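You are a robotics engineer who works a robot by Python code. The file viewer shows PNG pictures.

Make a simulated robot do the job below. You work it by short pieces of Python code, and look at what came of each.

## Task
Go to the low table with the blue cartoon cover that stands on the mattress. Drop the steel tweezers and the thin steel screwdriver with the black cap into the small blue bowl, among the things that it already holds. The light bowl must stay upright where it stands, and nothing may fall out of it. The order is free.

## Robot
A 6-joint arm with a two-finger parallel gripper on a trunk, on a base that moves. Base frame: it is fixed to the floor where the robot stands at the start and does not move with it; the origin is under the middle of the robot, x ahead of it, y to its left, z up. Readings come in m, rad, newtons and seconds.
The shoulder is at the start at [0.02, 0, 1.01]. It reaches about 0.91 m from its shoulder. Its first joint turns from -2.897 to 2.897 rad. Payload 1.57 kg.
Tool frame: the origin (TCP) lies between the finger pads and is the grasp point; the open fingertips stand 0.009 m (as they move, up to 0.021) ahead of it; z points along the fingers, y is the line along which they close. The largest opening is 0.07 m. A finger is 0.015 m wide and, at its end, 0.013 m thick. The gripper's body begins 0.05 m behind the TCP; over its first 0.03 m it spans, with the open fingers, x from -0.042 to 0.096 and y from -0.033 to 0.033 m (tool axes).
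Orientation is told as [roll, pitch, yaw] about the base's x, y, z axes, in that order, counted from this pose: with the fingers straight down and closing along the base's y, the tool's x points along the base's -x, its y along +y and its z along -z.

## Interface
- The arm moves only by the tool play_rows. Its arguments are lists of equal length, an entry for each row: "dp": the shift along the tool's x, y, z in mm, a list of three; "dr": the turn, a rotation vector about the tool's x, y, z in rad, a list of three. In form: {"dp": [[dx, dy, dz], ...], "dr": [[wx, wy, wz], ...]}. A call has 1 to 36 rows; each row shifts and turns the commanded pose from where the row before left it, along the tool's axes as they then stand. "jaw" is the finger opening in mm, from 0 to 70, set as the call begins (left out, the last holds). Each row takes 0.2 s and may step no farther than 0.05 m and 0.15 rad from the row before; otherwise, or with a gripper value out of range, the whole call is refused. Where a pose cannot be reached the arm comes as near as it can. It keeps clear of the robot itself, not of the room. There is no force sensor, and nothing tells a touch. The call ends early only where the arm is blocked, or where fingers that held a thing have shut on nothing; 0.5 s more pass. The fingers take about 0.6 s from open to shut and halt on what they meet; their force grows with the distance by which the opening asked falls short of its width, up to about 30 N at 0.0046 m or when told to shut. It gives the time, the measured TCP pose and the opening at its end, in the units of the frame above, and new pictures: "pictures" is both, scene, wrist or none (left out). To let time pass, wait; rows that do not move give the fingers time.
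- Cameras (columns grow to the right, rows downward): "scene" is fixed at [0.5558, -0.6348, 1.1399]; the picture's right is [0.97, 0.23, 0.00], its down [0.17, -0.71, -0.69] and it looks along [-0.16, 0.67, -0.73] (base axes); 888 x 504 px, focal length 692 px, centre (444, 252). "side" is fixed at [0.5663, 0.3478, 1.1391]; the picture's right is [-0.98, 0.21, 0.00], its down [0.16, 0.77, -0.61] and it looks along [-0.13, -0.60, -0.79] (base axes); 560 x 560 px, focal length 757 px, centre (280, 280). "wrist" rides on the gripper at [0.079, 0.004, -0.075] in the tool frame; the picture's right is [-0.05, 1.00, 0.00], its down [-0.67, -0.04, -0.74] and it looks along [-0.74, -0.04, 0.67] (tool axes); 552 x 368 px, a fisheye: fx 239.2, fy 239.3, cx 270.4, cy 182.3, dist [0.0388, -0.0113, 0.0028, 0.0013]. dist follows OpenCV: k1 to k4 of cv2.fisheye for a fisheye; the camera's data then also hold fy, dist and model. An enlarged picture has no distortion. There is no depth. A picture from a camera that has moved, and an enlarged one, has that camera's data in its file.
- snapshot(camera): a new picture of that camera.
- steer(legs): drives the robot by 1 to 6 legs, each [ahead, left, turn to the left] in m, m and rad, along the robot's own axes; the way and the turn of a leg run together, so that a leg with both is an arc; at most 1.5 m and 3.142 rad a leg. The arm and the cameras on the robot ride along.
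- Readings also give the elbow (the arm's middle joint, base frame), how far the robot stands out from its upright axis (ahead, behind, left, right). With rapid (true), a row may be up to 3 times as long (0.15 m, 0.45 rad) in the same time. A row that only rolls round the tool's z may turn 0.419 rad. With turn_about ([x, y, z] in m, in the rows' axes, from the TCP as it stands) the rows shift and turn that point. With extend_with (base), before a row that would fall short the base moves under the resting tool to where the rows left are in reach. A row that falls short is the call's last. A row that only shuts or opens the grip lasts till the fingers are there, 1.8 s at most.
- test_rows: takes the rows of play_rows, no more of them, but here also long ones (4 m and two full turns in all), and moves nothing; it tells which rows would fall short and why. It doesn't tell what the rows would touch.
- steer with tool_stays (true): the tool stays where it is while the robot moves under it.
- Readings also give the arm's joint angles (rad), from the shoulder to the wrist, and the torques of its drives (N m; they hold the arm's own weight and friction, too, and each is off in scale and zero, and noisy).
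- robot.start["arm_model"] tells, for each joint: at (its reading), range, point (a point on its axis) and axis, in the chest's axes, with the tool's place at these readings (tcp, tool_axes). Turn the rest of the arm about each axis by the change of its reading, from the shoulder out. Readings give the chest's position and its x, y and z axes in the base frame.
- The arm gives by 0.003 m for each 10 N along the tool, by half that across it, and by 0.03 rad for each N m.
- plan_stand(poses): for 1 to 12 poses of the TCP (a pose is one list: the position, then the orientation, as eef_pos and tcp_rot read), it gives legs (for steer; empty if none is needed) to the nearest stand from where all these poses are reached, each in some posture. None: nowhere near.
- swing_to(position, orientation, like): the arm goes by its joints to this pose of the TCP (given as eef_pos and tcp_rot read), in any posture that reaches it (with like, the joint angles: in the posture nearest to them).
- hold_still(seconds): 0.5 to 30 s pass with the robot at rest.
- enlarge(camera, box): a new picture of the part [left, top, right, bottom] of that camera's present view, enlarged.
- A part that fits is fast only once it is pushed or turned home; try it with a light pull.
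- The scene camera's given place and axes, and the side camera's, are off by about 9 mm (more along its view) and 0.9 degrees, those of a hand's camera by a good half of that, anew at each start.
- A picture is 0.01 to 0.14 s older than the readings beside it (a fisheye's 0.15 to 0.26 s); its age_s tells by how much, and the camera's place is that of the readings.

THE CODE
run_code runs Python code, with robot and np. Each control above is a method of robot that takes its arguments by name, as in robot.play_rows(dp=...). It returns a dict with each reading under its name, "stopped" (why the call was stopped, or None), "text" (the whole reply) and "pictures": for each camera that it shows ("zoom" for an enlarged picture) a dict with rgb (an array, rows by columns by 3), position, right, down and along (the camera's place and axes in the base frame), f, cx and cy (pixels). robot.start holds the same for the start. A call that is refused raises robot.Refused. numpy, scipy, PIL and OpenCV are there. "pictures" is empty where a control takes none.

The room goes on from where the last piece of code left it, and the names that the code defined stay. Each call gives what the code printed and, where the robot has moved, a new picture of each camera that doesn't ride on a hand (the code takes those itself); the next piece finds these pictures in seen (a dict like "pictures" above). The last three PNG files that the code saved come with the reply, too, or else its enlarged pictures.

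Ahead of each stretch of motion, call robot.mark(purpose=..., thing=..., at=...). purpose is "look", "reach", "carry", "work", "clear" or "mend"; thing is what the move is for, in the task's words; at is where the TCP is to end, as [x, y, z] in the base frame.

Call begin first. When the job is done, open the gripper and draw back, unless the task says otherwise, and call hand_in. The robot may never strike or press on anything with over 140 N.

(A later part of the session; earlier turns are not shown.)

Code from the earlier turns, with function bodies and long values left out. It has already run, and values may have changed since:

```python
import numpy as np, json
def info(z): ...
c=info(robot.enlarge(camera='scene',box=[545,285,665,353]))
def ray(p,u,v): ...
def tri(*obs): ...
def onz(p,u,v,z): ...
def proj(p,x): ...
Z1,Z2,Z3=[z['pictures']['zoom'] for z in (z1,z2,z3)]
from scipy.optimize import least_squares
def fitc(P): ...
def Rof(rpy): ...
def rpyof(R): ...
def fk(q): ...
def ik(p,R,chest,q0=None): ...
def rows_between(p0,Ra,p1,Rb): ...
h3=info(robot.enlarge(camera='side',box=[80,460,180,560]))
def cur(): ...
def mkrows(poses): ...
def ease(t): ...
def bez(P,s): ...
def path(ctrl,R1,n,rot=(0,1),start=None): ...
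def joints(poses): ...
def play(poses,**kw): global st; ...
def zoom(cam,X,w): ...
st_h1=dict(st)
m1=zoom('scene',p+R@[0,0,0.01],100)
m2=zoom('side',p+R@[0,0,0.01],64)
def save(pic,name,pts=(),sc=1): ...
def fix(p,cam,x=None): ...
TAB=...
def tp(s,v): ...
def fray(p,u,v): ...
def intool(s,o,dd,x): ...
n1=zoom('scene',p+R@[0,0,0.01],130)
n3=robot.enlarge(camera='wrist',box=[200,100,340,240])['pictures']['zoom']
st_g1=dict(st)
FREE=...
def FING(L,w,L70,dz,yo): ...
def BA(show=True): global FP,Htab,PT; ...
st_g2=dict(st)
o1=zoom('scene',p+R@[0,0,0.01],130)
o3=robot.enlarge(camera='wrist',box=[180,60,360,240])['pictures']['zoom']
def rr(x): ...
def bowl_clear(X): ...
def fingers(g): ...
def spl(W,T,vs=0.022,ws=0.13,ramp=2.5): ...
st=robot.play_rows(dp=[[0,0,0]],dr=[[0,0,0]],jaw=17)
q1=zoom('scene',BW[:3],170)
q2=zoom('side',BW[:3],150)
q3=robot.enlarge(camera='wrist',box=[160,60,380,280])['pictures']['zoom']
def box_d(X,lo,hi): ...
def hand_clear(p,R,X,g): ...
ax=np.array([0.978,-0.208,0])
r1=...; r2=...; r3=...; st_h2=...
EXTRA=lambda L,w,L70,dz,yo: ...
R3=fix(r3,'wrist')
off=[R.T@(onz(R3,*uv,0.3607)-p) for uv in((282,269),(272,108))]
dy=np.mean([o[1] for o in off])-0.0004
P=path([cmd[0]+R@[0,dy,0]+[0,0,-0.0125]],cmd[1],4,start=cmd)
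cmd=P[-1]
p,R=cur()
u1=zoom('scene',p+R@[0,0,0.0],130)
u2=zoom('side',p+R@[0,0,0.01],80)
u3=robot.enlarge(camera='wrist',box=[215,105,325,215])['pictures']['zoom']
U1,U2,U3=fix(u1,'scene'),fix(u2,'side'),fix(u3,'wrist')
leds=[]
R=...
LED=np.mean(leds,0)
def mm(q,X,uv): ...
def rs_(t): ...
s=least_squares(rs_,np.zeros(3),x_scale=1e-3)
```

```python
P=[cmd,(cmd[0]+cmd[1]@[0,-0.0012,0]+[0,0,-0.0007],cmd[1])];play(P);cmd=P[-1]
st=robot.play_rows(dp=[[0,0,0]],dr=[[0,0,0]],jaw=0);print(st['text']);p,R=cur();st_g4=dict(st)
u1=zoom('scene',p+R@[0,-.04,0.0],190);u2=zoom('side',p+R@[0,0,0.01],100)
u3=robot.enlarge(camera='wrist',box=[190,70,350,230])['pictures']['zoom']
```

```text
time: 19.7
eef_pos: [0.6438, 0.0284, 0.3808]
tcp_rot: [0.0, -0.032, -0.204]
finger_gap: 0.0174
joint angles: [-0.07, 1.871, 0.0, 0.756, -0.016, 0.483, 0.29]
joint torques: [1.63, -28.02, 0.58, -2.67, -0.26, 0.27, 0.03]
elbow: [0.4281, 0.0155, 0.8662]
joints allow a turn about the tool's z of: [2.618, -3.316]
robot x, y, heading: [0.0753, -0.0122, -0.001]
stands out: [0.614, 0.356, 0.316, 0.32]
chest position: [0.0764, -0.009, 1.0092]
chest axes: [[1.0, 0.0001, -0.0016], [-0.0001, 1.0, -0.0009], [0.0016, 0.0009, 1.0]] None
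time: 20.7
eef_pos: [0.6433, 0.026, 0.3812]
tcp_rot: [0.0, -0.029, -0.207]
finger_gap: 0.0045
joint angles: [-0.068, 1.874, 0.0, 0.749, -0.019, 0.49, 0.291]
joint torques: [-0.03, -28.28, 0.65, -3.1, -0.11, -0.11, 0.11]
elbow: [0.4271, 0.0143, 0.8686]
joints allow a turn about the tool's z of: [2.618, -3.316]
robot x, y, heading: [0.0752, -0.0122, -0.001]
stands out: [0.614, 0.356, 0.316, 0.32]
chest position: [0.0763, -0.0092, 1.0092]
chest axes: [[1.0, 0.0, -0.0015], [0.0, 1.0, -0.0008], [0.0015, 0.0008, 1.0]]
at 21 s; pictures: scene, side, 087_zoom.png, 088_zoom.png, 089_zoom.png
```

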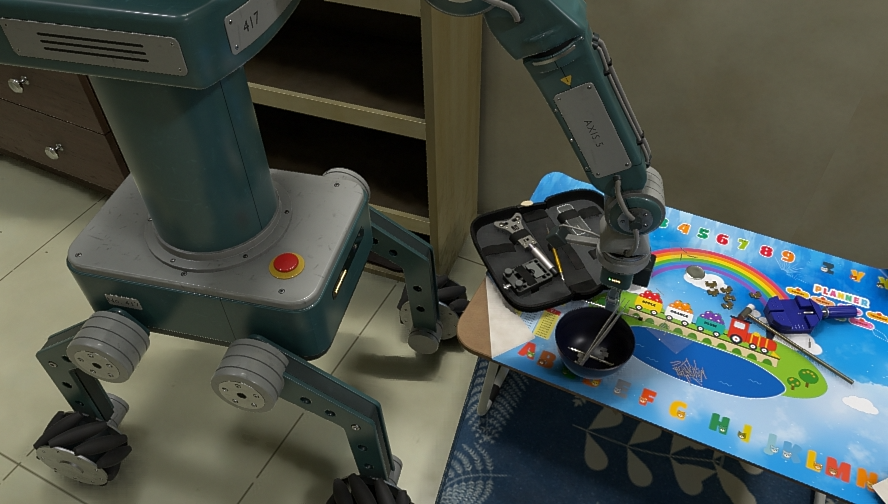

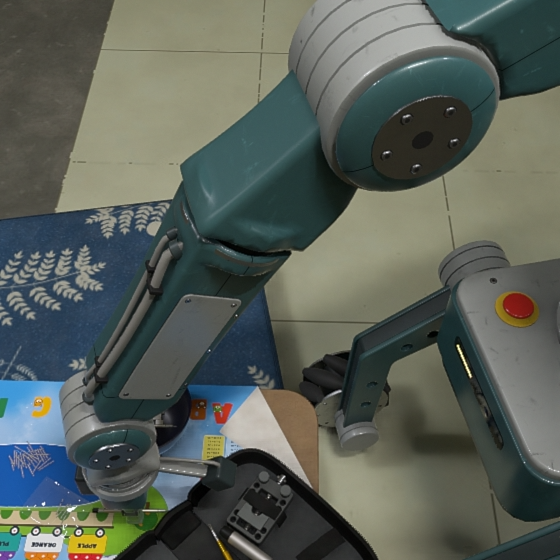

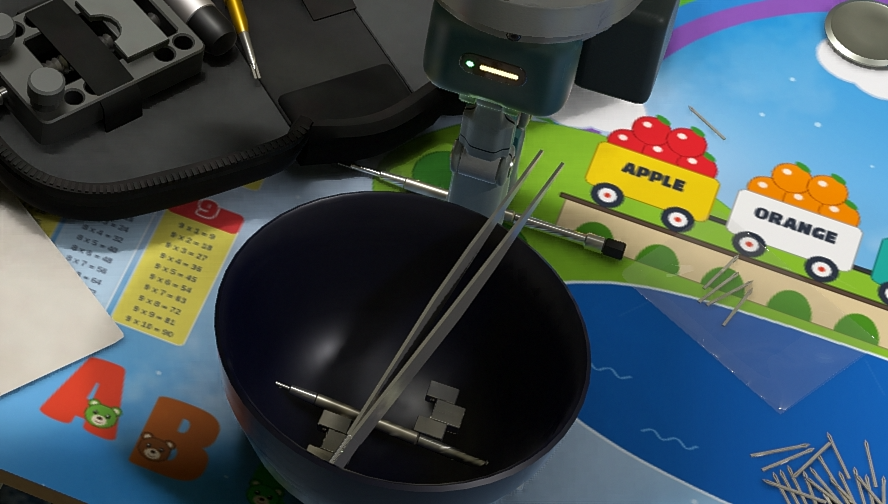

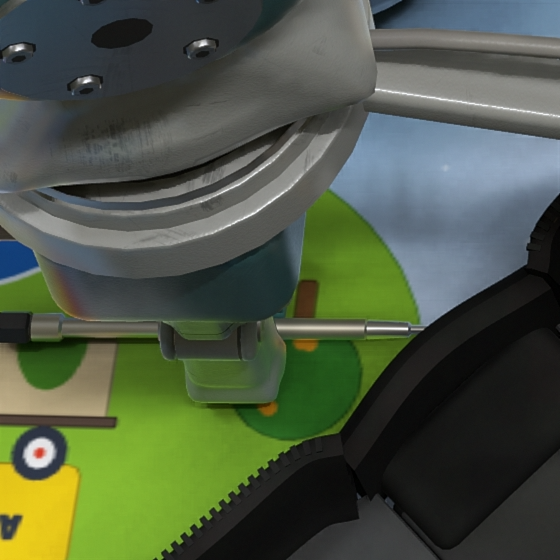

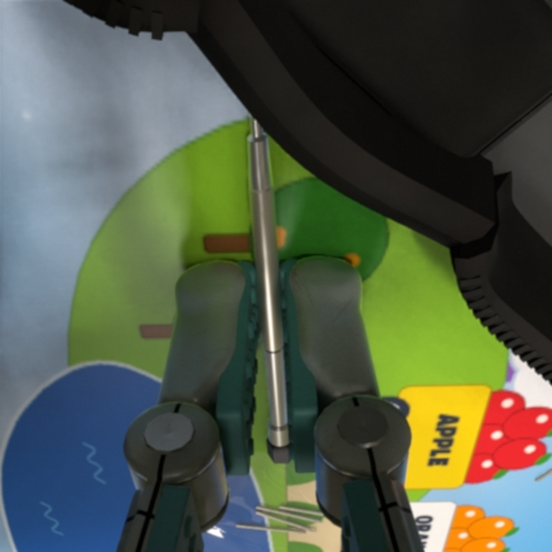

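```python
U1=fix(u1,'scene');Q1,Q2,Q3=fix(q1,'scene'),fix(q2,'side'),fix(q3,'wrist');Z1f,Z2f=fix(Z1,'scene'),fix(Z2,'side')
BW=least_squares(rr,[.62,-.067,.41,.05]).x
t1=tri((Q1,611,52),(Q2,142,489))[0];t2=tri((Q1,634,67),(Q2,119,479))[0];tm=(t1+t2)/2
print('tips now vs then',proj(U1,t1),proj(U1,t2))
o,dd=ray(U1,349,433);ts=np.linspace(.9,1.0,2000);X=o+ts[:,None]*dd;er=np.abs(np.linalg.norm(X-tm,axis=1)-0.099)+(X[:,2]>.40)
fork=X[er.argmin()];dirn=(tm-fork)[:2]/np.linalg.norm((tm-fork)[:2]);nrm=np.array([-dirn[1],dirn[0]]);psi2=np.arctan2(dirn[1],dirn[0])
print('bowl',BW,'fork',fork-BW[:3],er.min(),'psi',psi2,'lateral offset',(tm[:2]-BW[:2])@nrm)
TWP=np.concatenate([np.linspace(fork,t+[0,0,.002],50) for t in (t1,t2)])
sdp=np.array([[x,0,.0195] for x in np.linspace(-.046,.0435,40)])
lat=(tm[:2]-BW[:2])@nrm+0.009
rq=[0,0,psi2+0.05];RQ=Rof(rq);PQ=np.r_[BW[:2]+nrm*lat-dirn*0.002,BW[2]+0.016];print(PQ)
c0=cmd[0];r0=rpyof(cmd[1])
W=[np.r_[c0,r0],np.r_[c0+ax*.004+[0,0,.012],r0],np.r_[c0+ax*.004+[0,0.001,.05],r0],[0.638,0.002,0.466,0,-.02,0.1],[0.619,-0.05,0.464,0,0,0.85],np.r_[PQ+[0,0,.02],rq]]
P=spl(W,[0,.07,.28,.52,.84,1]);q=np.array(st['joint angles'])
for p,R in P:
    q,er=ik(p,R,np.array(st['chest position']),q);S_=p+sdp@R.T
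    print(p,q.round(2),np.array([hand_clear(p,R,TWP,.0045),np.linalg.norm(S_[:,None]-TWP[None],axis=2).min(),bowl_clear(S_)]))
```

```text
tips now vs then [542.4192 150.0987] [562.6504 163.4887]
bowl [ 0.6211 -0.0662  0.4085  0.0515] fork [-0.0096 -0.0169 -0.0272] 2.581049287450621e-06 psi 1.0381342296203238 lateral offset -0.0003170236402584171
[ 0.6126 -0.0635  0.4245]
[0.6441 0.0258 0.3788] [-0.07  1.89  0.    0.73 -0.02  0.5   0.29] [0.0025 0.0721 0.0543]
[0.6455 0.0254 0.3828] [-0.06  1.88  0.    0.74 -0.02  0.49  0.29] [0.0065 0.0686 0.0528]
[0.6489 0.0251 0.3952] [-0.06  1.84  0.    0.79 -0.02  0.49  0.29] [0.0039 0.0579 0.0487]
[0.6495 0.0266 0.4164] [-0.07  1.76  0.    0.9  -0.02  0.46  0.29] [0.0105 0.0417 0.0464]
[0.6466 0.024  0.4371] [-0.06  1.68  0.    1.01 -0.02  0.42  0.27] [0.0109 0.028  0.0428]
[0.6434 0.0169 0.4515] [-0.05  1.63  0.    1.08 -0.01  0.41  0.14] [0.0065 0.0211 0.0403]
[0.6403 0.0085 0.4611] [-0.03  1.59  0.    1.13  0.    0.39  0.  ] [0.0142 0.0202 0.0393]
[ 0.6367 -0.0017  0.4681] [-0.01  1.57  0.    1.17  0.01  0.38 -0.14] [0.0218 0.0227 0.04  ]
[ 0.6333 -0.0113  0.4714] [ 0.01  1.56  0.    1.19  0.01  0.38 -0.28] [0.027  0.0256 0.0418]
[ 0.6303 -0.0199  0.4727] [ 0.02  1.55  0.    1.21  0.01  0.38 -0.42] [0.0313 0.0266 0.0437]
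[ 0.6273 -0.0281  0.4725] [ 0.04  1.55  0.    1.22  0.01  0.37 -0.56] [0.0347 0.0263 0.0436]
[ 0.6244 -0.0361  0.471 ] [ 0.05  1.55  0.    1.22  0.01  0.37 -0.69] [0.0369 0.0247 0.042 ]
[ 0.6214 -0.0439  0.468 ] [ 0.07  1.55  0.    1.22  0.    0.37 -0.83] [0.0377 0.0224 0.039 ]
[ 0.6183 -0.0517  0.4625] [ 0.08  1.57  0.    1.22  0.    0.36 -0.96] [0.0364 0.0205 0.0334]
[ 0.6151 -0.0586  0.4537] [ 0.1   1.59  0.    1.2   0.    0.36 -1.09] [0.0315 0.0164 0.0247]
[ 0.6132 -0.0623  0.447 ] [ 0.1   1.6   0.    1.18  0.    0.35 -1.17] [0.0271 0.014  0.0184]
[ 0.6126 -0.0635  0.4445] [ 0.11  1.61  0.    1.18  0.    0.35 -1.2 ] [0.0254 0.0134 0.0161]
at 21 s; pictures: none, as the robot has not moved
```

```python
W=[np.r_[c0,r0],np.r_[c0+ax*.003+[0,0.0005,.014],r0],np.r_[c0+ax*.002+[0,0.002,.06],r0],[0.638,0.007,0.474,0,-.02,0.1],[0.619,-0.05,0.468,0,0,0.85],np.r_[PQ+[0,0,.02],rq]]
P=spl(W,[0,.07,.3,.53,.84,1])
cl=np.array([[hand_clear(p,R,TWP,.0045),np.linalg.norm((p+sdp@R.T)[:,None]-TWP[None],axis=2).min(),bowl_clear(p+sdp@R.T)] for p,R in P[1:]]);print(cl.min(0))
if cl.min()>.0045:
    robot.mark(purpose='carry',thing='thin steel screwdriver with the black cap',at=PQ.tolist())
    play(P);cmd=P[-1];p,R=cur()
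    v1=zoom('scene',BW[:3],190);v2=zoom('side',BW[:3],150)
    v3=robot.enlarge(camera='wrist',box=[160,40,380,260])['pictures']['zoom']
```

```text
[0.0057 0.0134 0.0161]
time: 24.5
eef_pos: [0.6121, -0.0644, 0.4448]
tcp_rot: [0.003, 0.004, 1.084]
finger_gap: 0.0043
joint angles: [0.103, 1.6, 0.0, 1.189, -0.002, 0.356, -1.187]
joint torques: [0.68, -31.64, 0.36, -3.41, 0.04, 0.12, 0.09]
elbow: [0.4526, -0.0483, 0.9603]
joints allow a turn about the tool's z of: [4.189, -1.745]
robot x, y, heading: [0.0752, -0.0122, -0.001]
stands out: [0.588, 0.356, 0.316, 0.321]
chest position: [0.0765, -0.0095, 1.0092]
chest axes: [[1.0, 0.0, -0.0018], [0.0, 1.0, -0.0004], [0.0018, 0.0004, 1.0]] None
at 24 s; pictures: scene, side, 093_zoom.png, 094_zoom.png, 095_zoom.png
```

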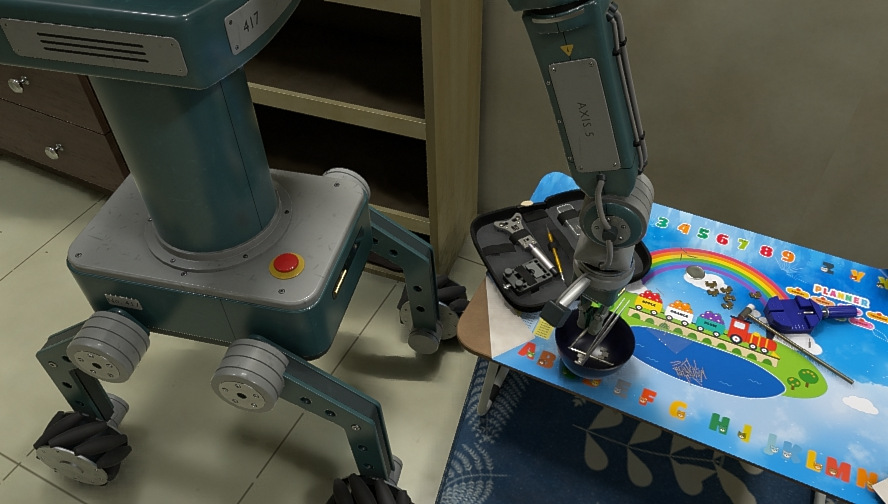

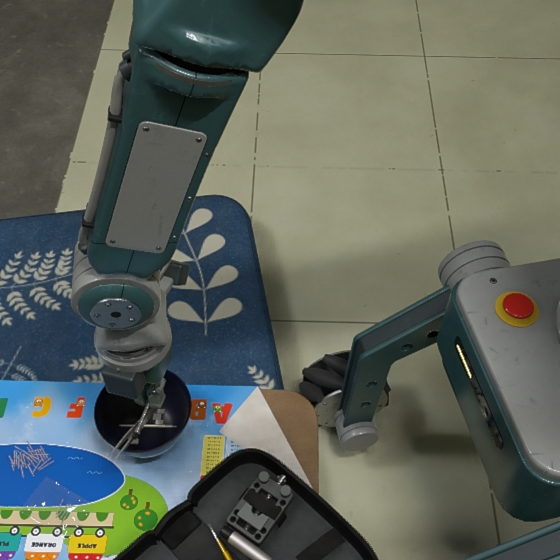

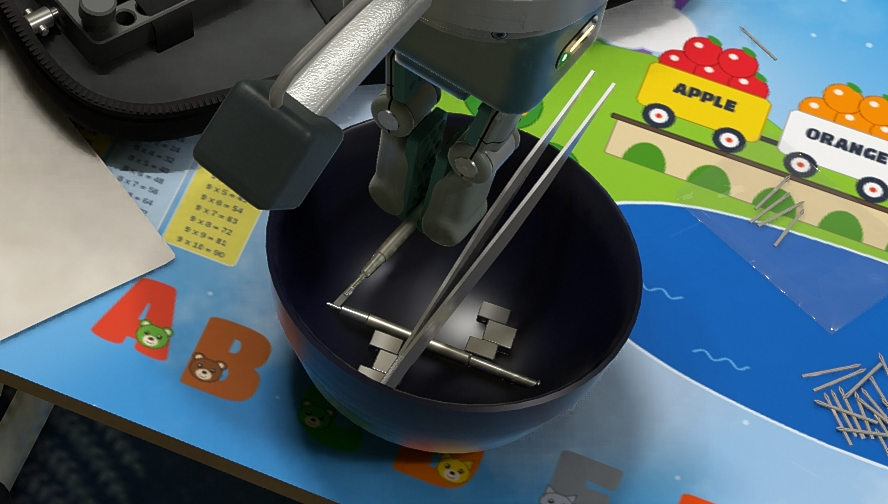

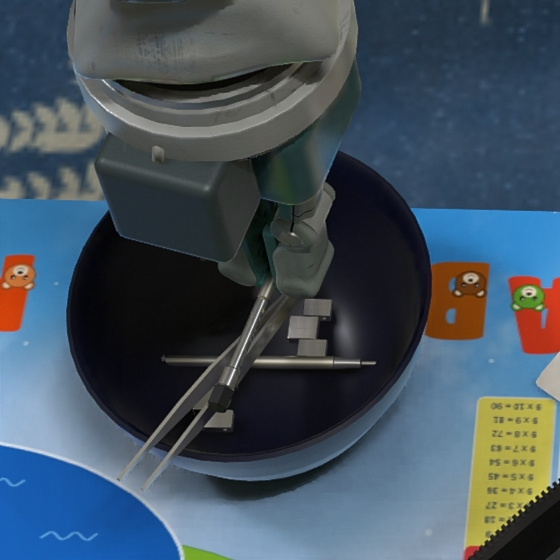

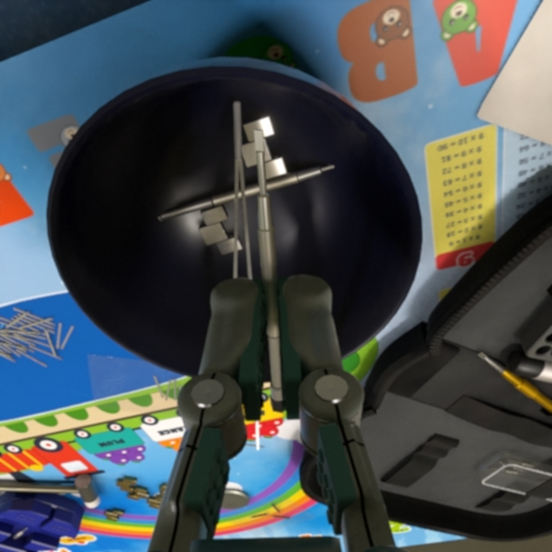

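```python
V1,V2,V3=fix(v1,'scene'),fix(v2,'side'),fix(v3,'wrist')
e1=tri((V1,338,305),(V3,258,131));e2=tri((V2,216,408),(V3,278,409));print(e1,e2)
e1,e2=e1[0],e2[0]
for e_ in (e1,e2):
    x=e_-BW[:3];print('tool',R.T@(e_-p),'along',x[:2]@dirn,'lat',x[:2]@nrm,'z',x[2],'r',np.linalg.norm(x[:2]))
for dz in(.018,.02,.022):
    S_=np.linspace(e1,e2,40)-[0,0,dz];print(dz,bowl_clear(S_[:5]),bowl_clear(S_[-5:]),np.linalg.norm(S_[:,None]-TWP[None],axis=2).min(),hand_clear(p-[0,0,dz],R,TWP,.014))
```

```text
(array([ 0.5903, -0.1065,  0.4296]), [array([-0.0002, -0.0001, -0.0001]), array([0.0002, 0.0001, 0.0001])]) (array([ 0.6331, -0.0251,  0.4232]), [array([ 0.0006, -0.0002,  0.0002]), array([-0.0006,  0.0002, -0.0002])])
tool [ 0.0474 -0.0004  0.0154] along -0.050394585661737996 lat 0.0060563925916450505 z 0.021015511008704912 r 0.05075720791417099
tool [-0.0447 -0.0003  0.0215] along 0.0415617891852497 lat 0.010484761726153376 z 0.014624294780461344 r 0.04286388396696396
0.018 0.002026460400324546 0.006078586895396676 0.008292020527827527 0.01015769229953969
0.02 4.757745294227335e-05 0.005779053875161463 0.008266684046867841 0.008344529688305978
0.022 -0.0005073437613728693 0.005484328549724527 0.008240177217871172 0.0066018430043577585
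at 24 s; pictures: none, as the robot has not moved
```

```python
for nm,V,uv in (('tip sc',V1,(338,305)),('tip wr',V3,(258,131)),('cap sd',V2,(216,408)),('cap wr',V3,(278,409)),('step3 sc',V1,(383,256)),('step3 wr',V3,(265,228)),('step sd',V2,(263,298))):
    print(nm,[R.T@(onz(V,*uv,z)-p) for z in(p[2]-.0195,p[2]-.017)])
p4,R4=np.array(st_g4['eef_pos']),Rof(st_g4['tcp_rot']);U3=fix(u3,'wrist')
print('at grasp',[R4.T@(onz(U3,*uv,.3605)-p4) for uv in((262,190),(258,137),(274,350),(279,461))])
# same features, compared by viewing angle in the wrist camera
for V,Rr,uvs in((U3,R4,((262,190),(258,137),(279,461))),(V3,R,((265,228),(263,194),(278,409)))):
    print([round(float(np.degrees(np.arctan2(*(Rr.T@ray(V,*uv)[1])[[0,2]]))),2) for uv in uvs])
x3=robot.enlarge(camera='wrist',box=[225,70,315,160])
```

```text
tip sc [array([0.0442, 0.0008, 0.0197]), array([ 0.0459, -0.    ,  0.0172])]
tip wr [array([ 0.0458, -0.0005,  0.0197]), array([ 0.0469, -0.0004,  0.0172])]
cap sd [array([-0.0455,  0.0011,  0.0193]), array([-0.0466,  0.002 ,  0.0168])]
cap wr [array([-0.0422, -0.0008,  0.0193]), array([-0.0389, -0.0007,  0.0168])]
step3 sc [array([0.0226, 0.0006, 0.0196]), array([ 0.0244, -0.0002,  0.0171])]
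step3 wr [array([ 0.0246, -0.0006,  0.0196]), array([ 0.0262, -0.0004,  0.0171])]
step sd [array([-0.0109,  0.0008,  0.0195]), array([-0.0121,  0.0017,  0.017 ])]
at grasp [array([ 0.0216, -0.0011,  0.0201]), array([ 0.0303, -0.0011,  0.0198]), array([-0.0132, -0.0012,  0.0211]), array([-0.0489, -0.002 ,  0.0221])]
[-32.53, -28.79, -53.1]
[-32.41, -28.82, -52.98]
at 24 s; pictures: 097_zoom.png
```

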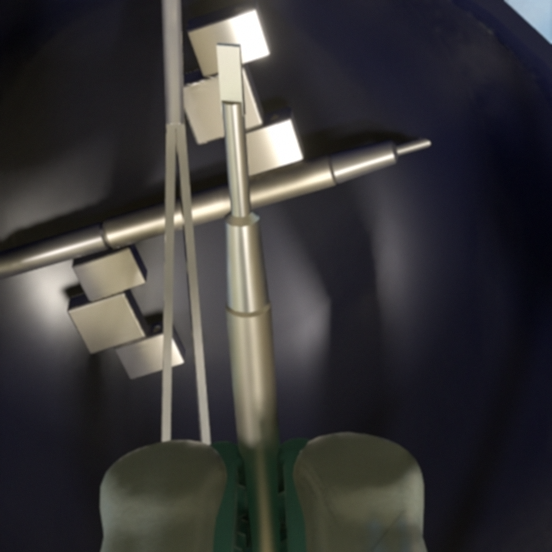

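```python
tgt=cmd[0]+np.r_[dirn*0.0015,-0.0225]
P=path([tgt+[0,0,.012],tgt],cmd[1],5,start=cmd);play(P);cmd=P[-1];p,R=cur()
v1=zoom('scene',BW[:3],190);v2=zoom('side',BW[:3],150)
v3=robot.enlarge(camera='wrist',box=[160,40,380,260])['pictures']['zoom']
```

```text
time: 25.6
eef_pos: [0.6135, -0.0633, 0.4246]
tcp_rot: [0.003, 0.002, 1.084]
finger_gap: 0.0043
joint angles: [0.099, 1.665, 0.0, 1.108, -0.002, 0.37, -1.182]
joint torques: [0.04, -27.64, 0.71, -3.0, -0.12, -0.13, 0.09]
elbow: [0.4524, -0.0474, 0.9388]
joints allow a turn about the tool's z of: [4.189, -1.745]
robot x, y, heading: [0.0753, -0.0122, -0.001]
stands out: [0.588, 0.356, 0.316, 0.321]
chest position: [0.0764, -0.0095, 1.0092]
chest axes: [[1.0, 0.0, -0.0015], [0.0, 1.0, -0.0005], [0.0015, 0.0005, 1.0]] None
at 26 s; pictures: scene, side, 100_zoom.png, 101_zoom.png, 102_zoom.png
```

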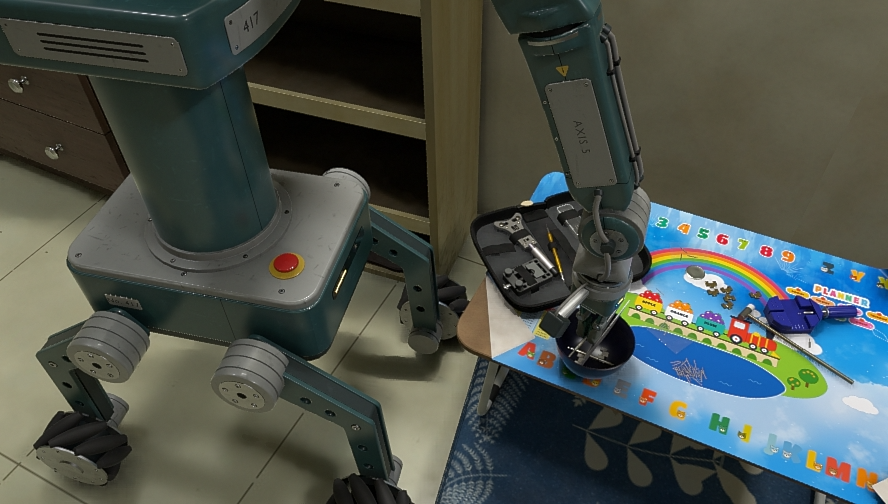

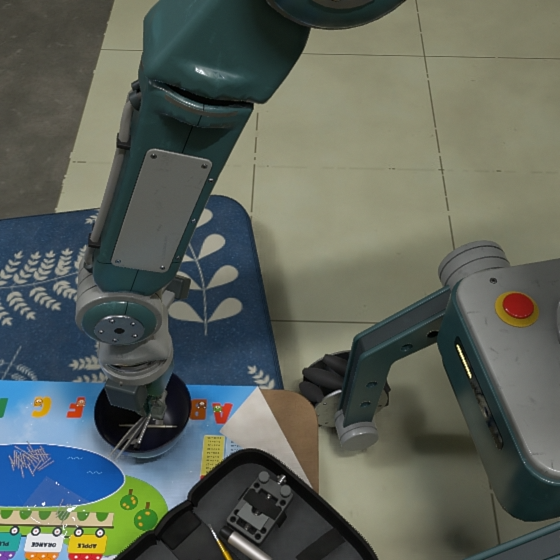

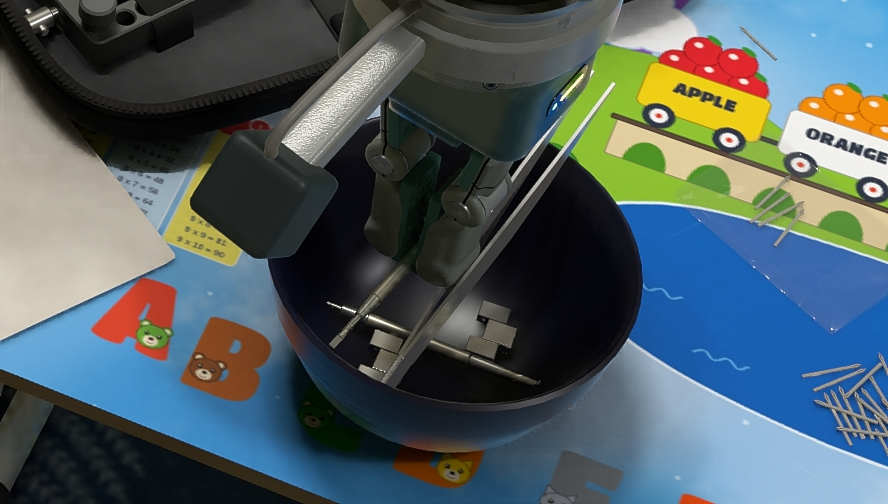

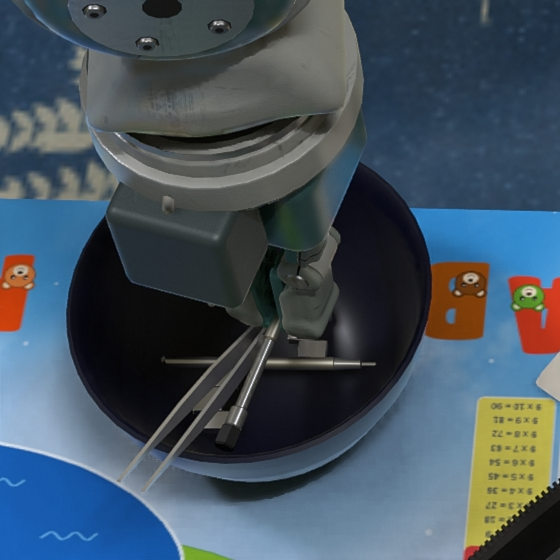

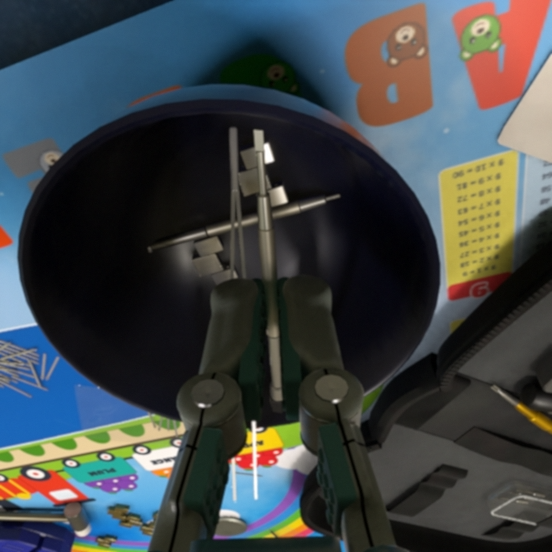

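```python
robot.mark(purpose='clear',thing='thin steel screwdriver with the black cap',at=[0.56,-0.075,0.54])
st=robot.play_rows(dp=[[0,0,0]],dr=[[0,0,0]],jaw=16);print(st['text'])
v1=zoom('scene',BW[:3],190);v2=zoom('side',BW[:3],150)
v3=robot.enlarge(camera='wrist',box=[160,40,380,260])['pictures']['zoom']
```

```text
time: 26.2
eef_pos: [0.6113, -0.0627, 0.4235]
tcp_rot: [0.005, 0.004, 1.091]
finger_gap: 0.0157
joint angles: [0.099, 1.67, 0.0, 1.103, -0.003, 0.37, -1.189]
joint torques: [0.34, -32.64, 0.49, -3.1, -0.05, -0.09, 0.09]
elbow: [0.4486, -0.0471, 0.9368]
joints allow a turn about the tool's z of: [4.189, -1.745]
robot x, y, heading: [0.0752, -0.0122, -0.001]
stands out: [0.588, 0.356, 0.316, 0.321]
chest position: [0.0764, -0.0095, 1.0092]
chest axes: [[1.0, 0.0, -0.0017], [0.0, 1.0, -0.0004], [0.0017, 0.0004, 1.0]]
at 26 s; pictures: scene, side, 105_zoom.png, 106_zoom.png, 107_zoom.png
```

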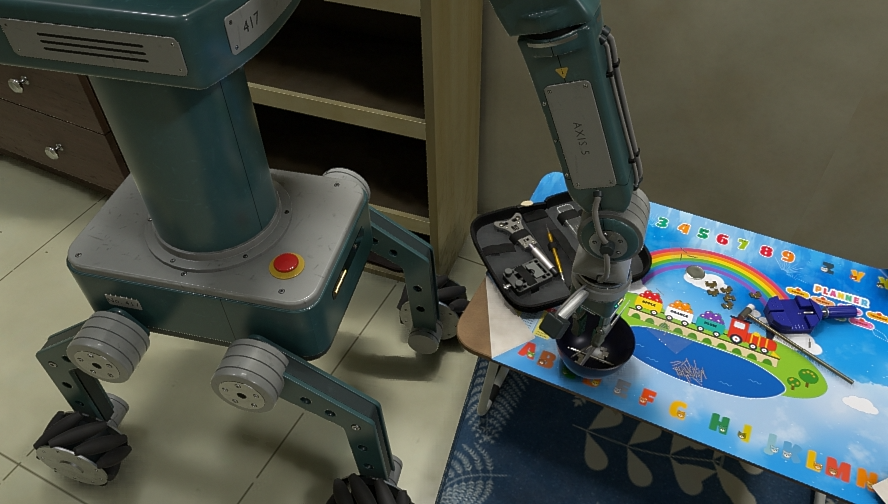

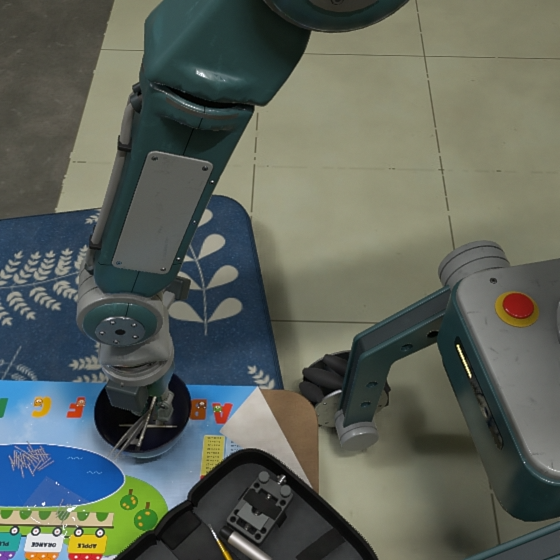

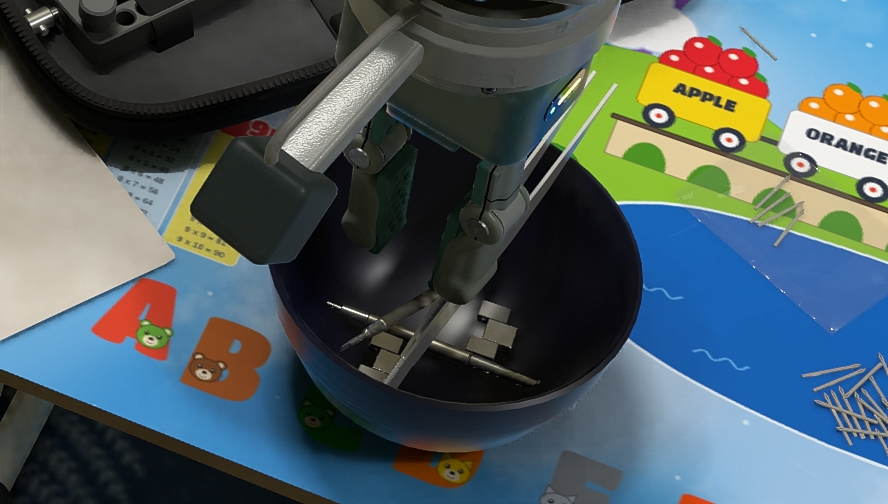

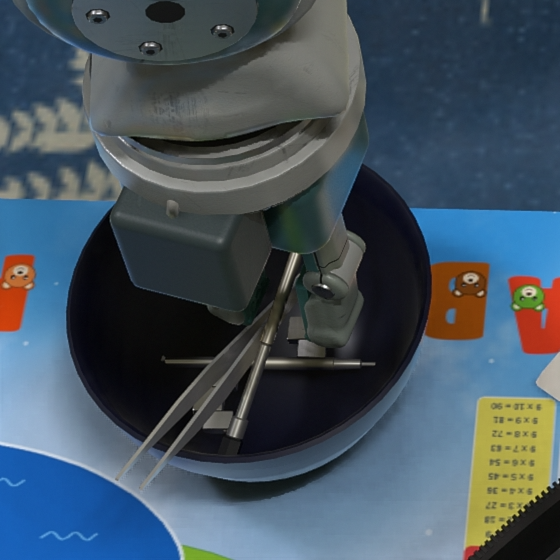

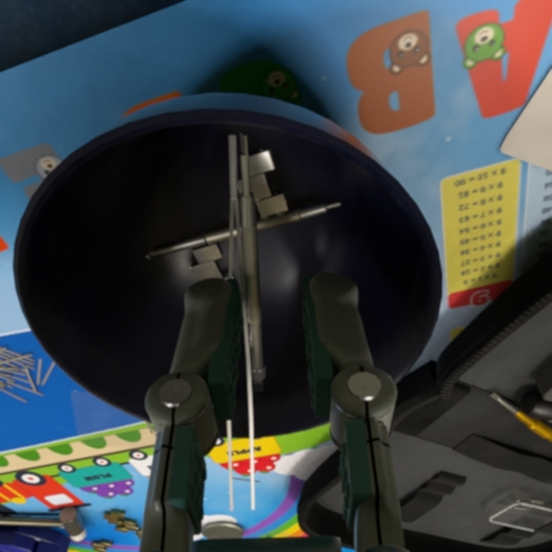

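```python
P=path([cmd[0]+[0,0,.08],[0.56,-0.075,0.54]],cmd[1],8,start=cmd);play(P,jaw=36);cmd=P[-1]
f1=robot.enlarge(camera='scene',box=[460,260,720,410])['pictures']['zoom']
f2=zoom('side',BW[:3],150)
f3=zoom('scene',BW[:3]-[0,0,.008],148)
```

```text
time: 28.3
eef_pos: [0.558, -0.0759, 0.5404]
tcp_rot: [-0.003, -0.003, 1.092]
finger_gap: 0.036
joint angles: [0.141, 1.283, 0.0, 1.656, 0.007, 0.199, -1.241]
joint torques: [-0.05, -31.15, 0.72, -2.42, -0.14, 0.1, 0.13]
elbow: [0.4474, -0.06, 1.0756]
joints allow a turn about the tool's z of: [4.189, -1.745]
robot x, y, heading: [0.0752, -0.0122, -0.001]
stands out: [0.532, 0.356, 0.316, 0.321]
chest position: [0.0764, -0.0096, 1.0092]
chest axes: [[1.0, 0.0, -0.0017], [0.0, 1.0, -0.0004], [0.0017, 0.0004, 1.0]] None
at 28 s; pictures: scene, side, 111_zoom.png, 112_zoom.png, 113_zoom.png
```

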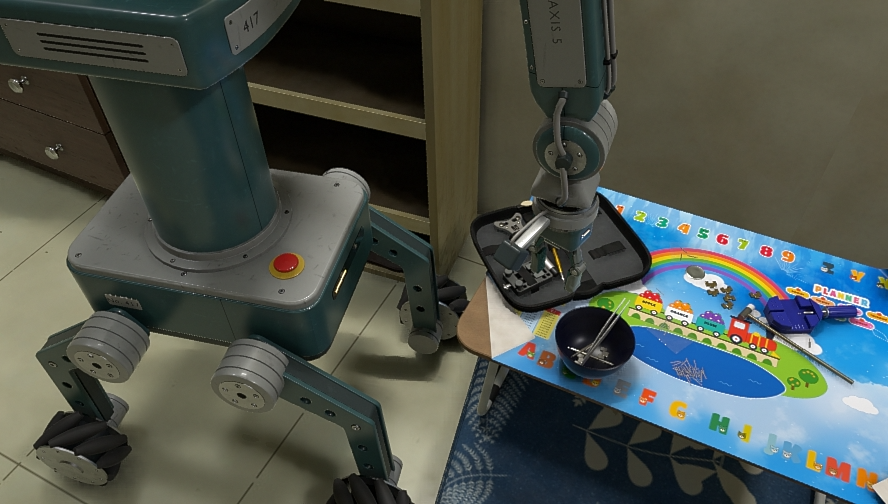

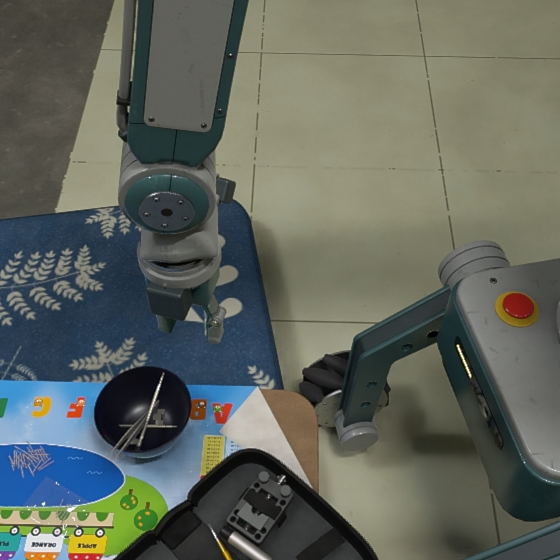

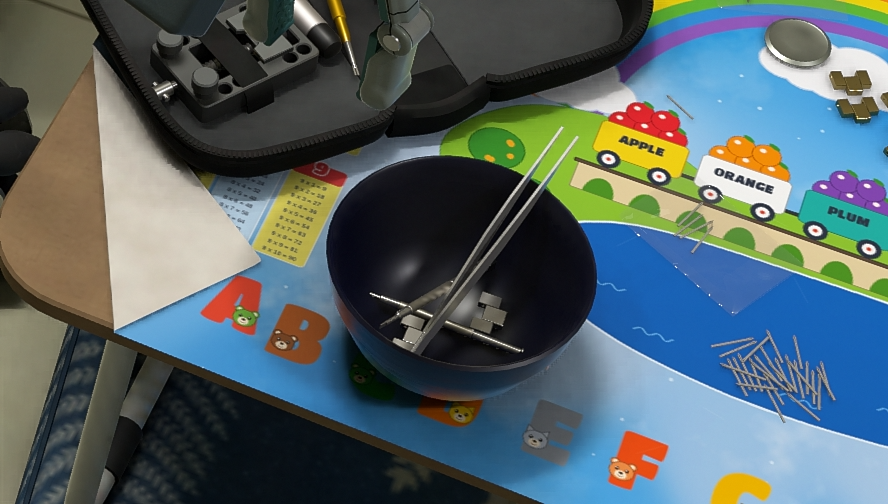

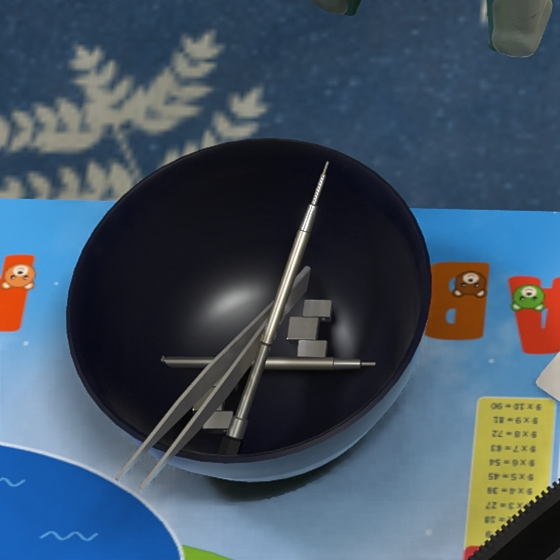

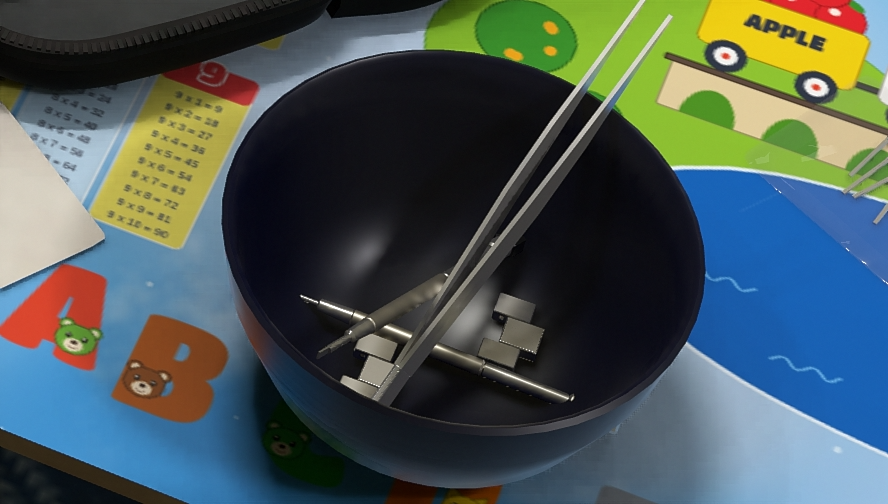

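```python
F2,F3=fix(f2,'side'),fix(f3,'scene')
for nm,u,v in(('sd tip',(318,356),(327,163)),('sd step',(446,278),(265,343)),('tw tip',(671,16),(117,479)),('tw fork',(400,365),(297,283)),('pin tip',(301,297),(375,364))):
    x,r=tri((F3,*u),(F2,*v));print(nm,x-BW[:3],np.linalg.norm((x-BW[:3])[:2]).round(4),np.linalg.norm(r[0]).round(4))
```

```text
sd tip [-0.0269 -0.0386 -0.0005] 0.0471 0.0004
sd step [-0.0008  0.0045 -0.0223] 0.0045 0.0001
tw tip [0.039  0.0576 0.0165] 0.0696 0.0
tw fork [-0.0099 -0.0167 -0.0285] 0.0195 0.0018
pin tip [-0.0306  0.0073 -0.0423] 0.0315 0.0001
at 28 s; pictures: none, as the robot has not moved
```

Request:
hand_in()

```text
Handed in.
```

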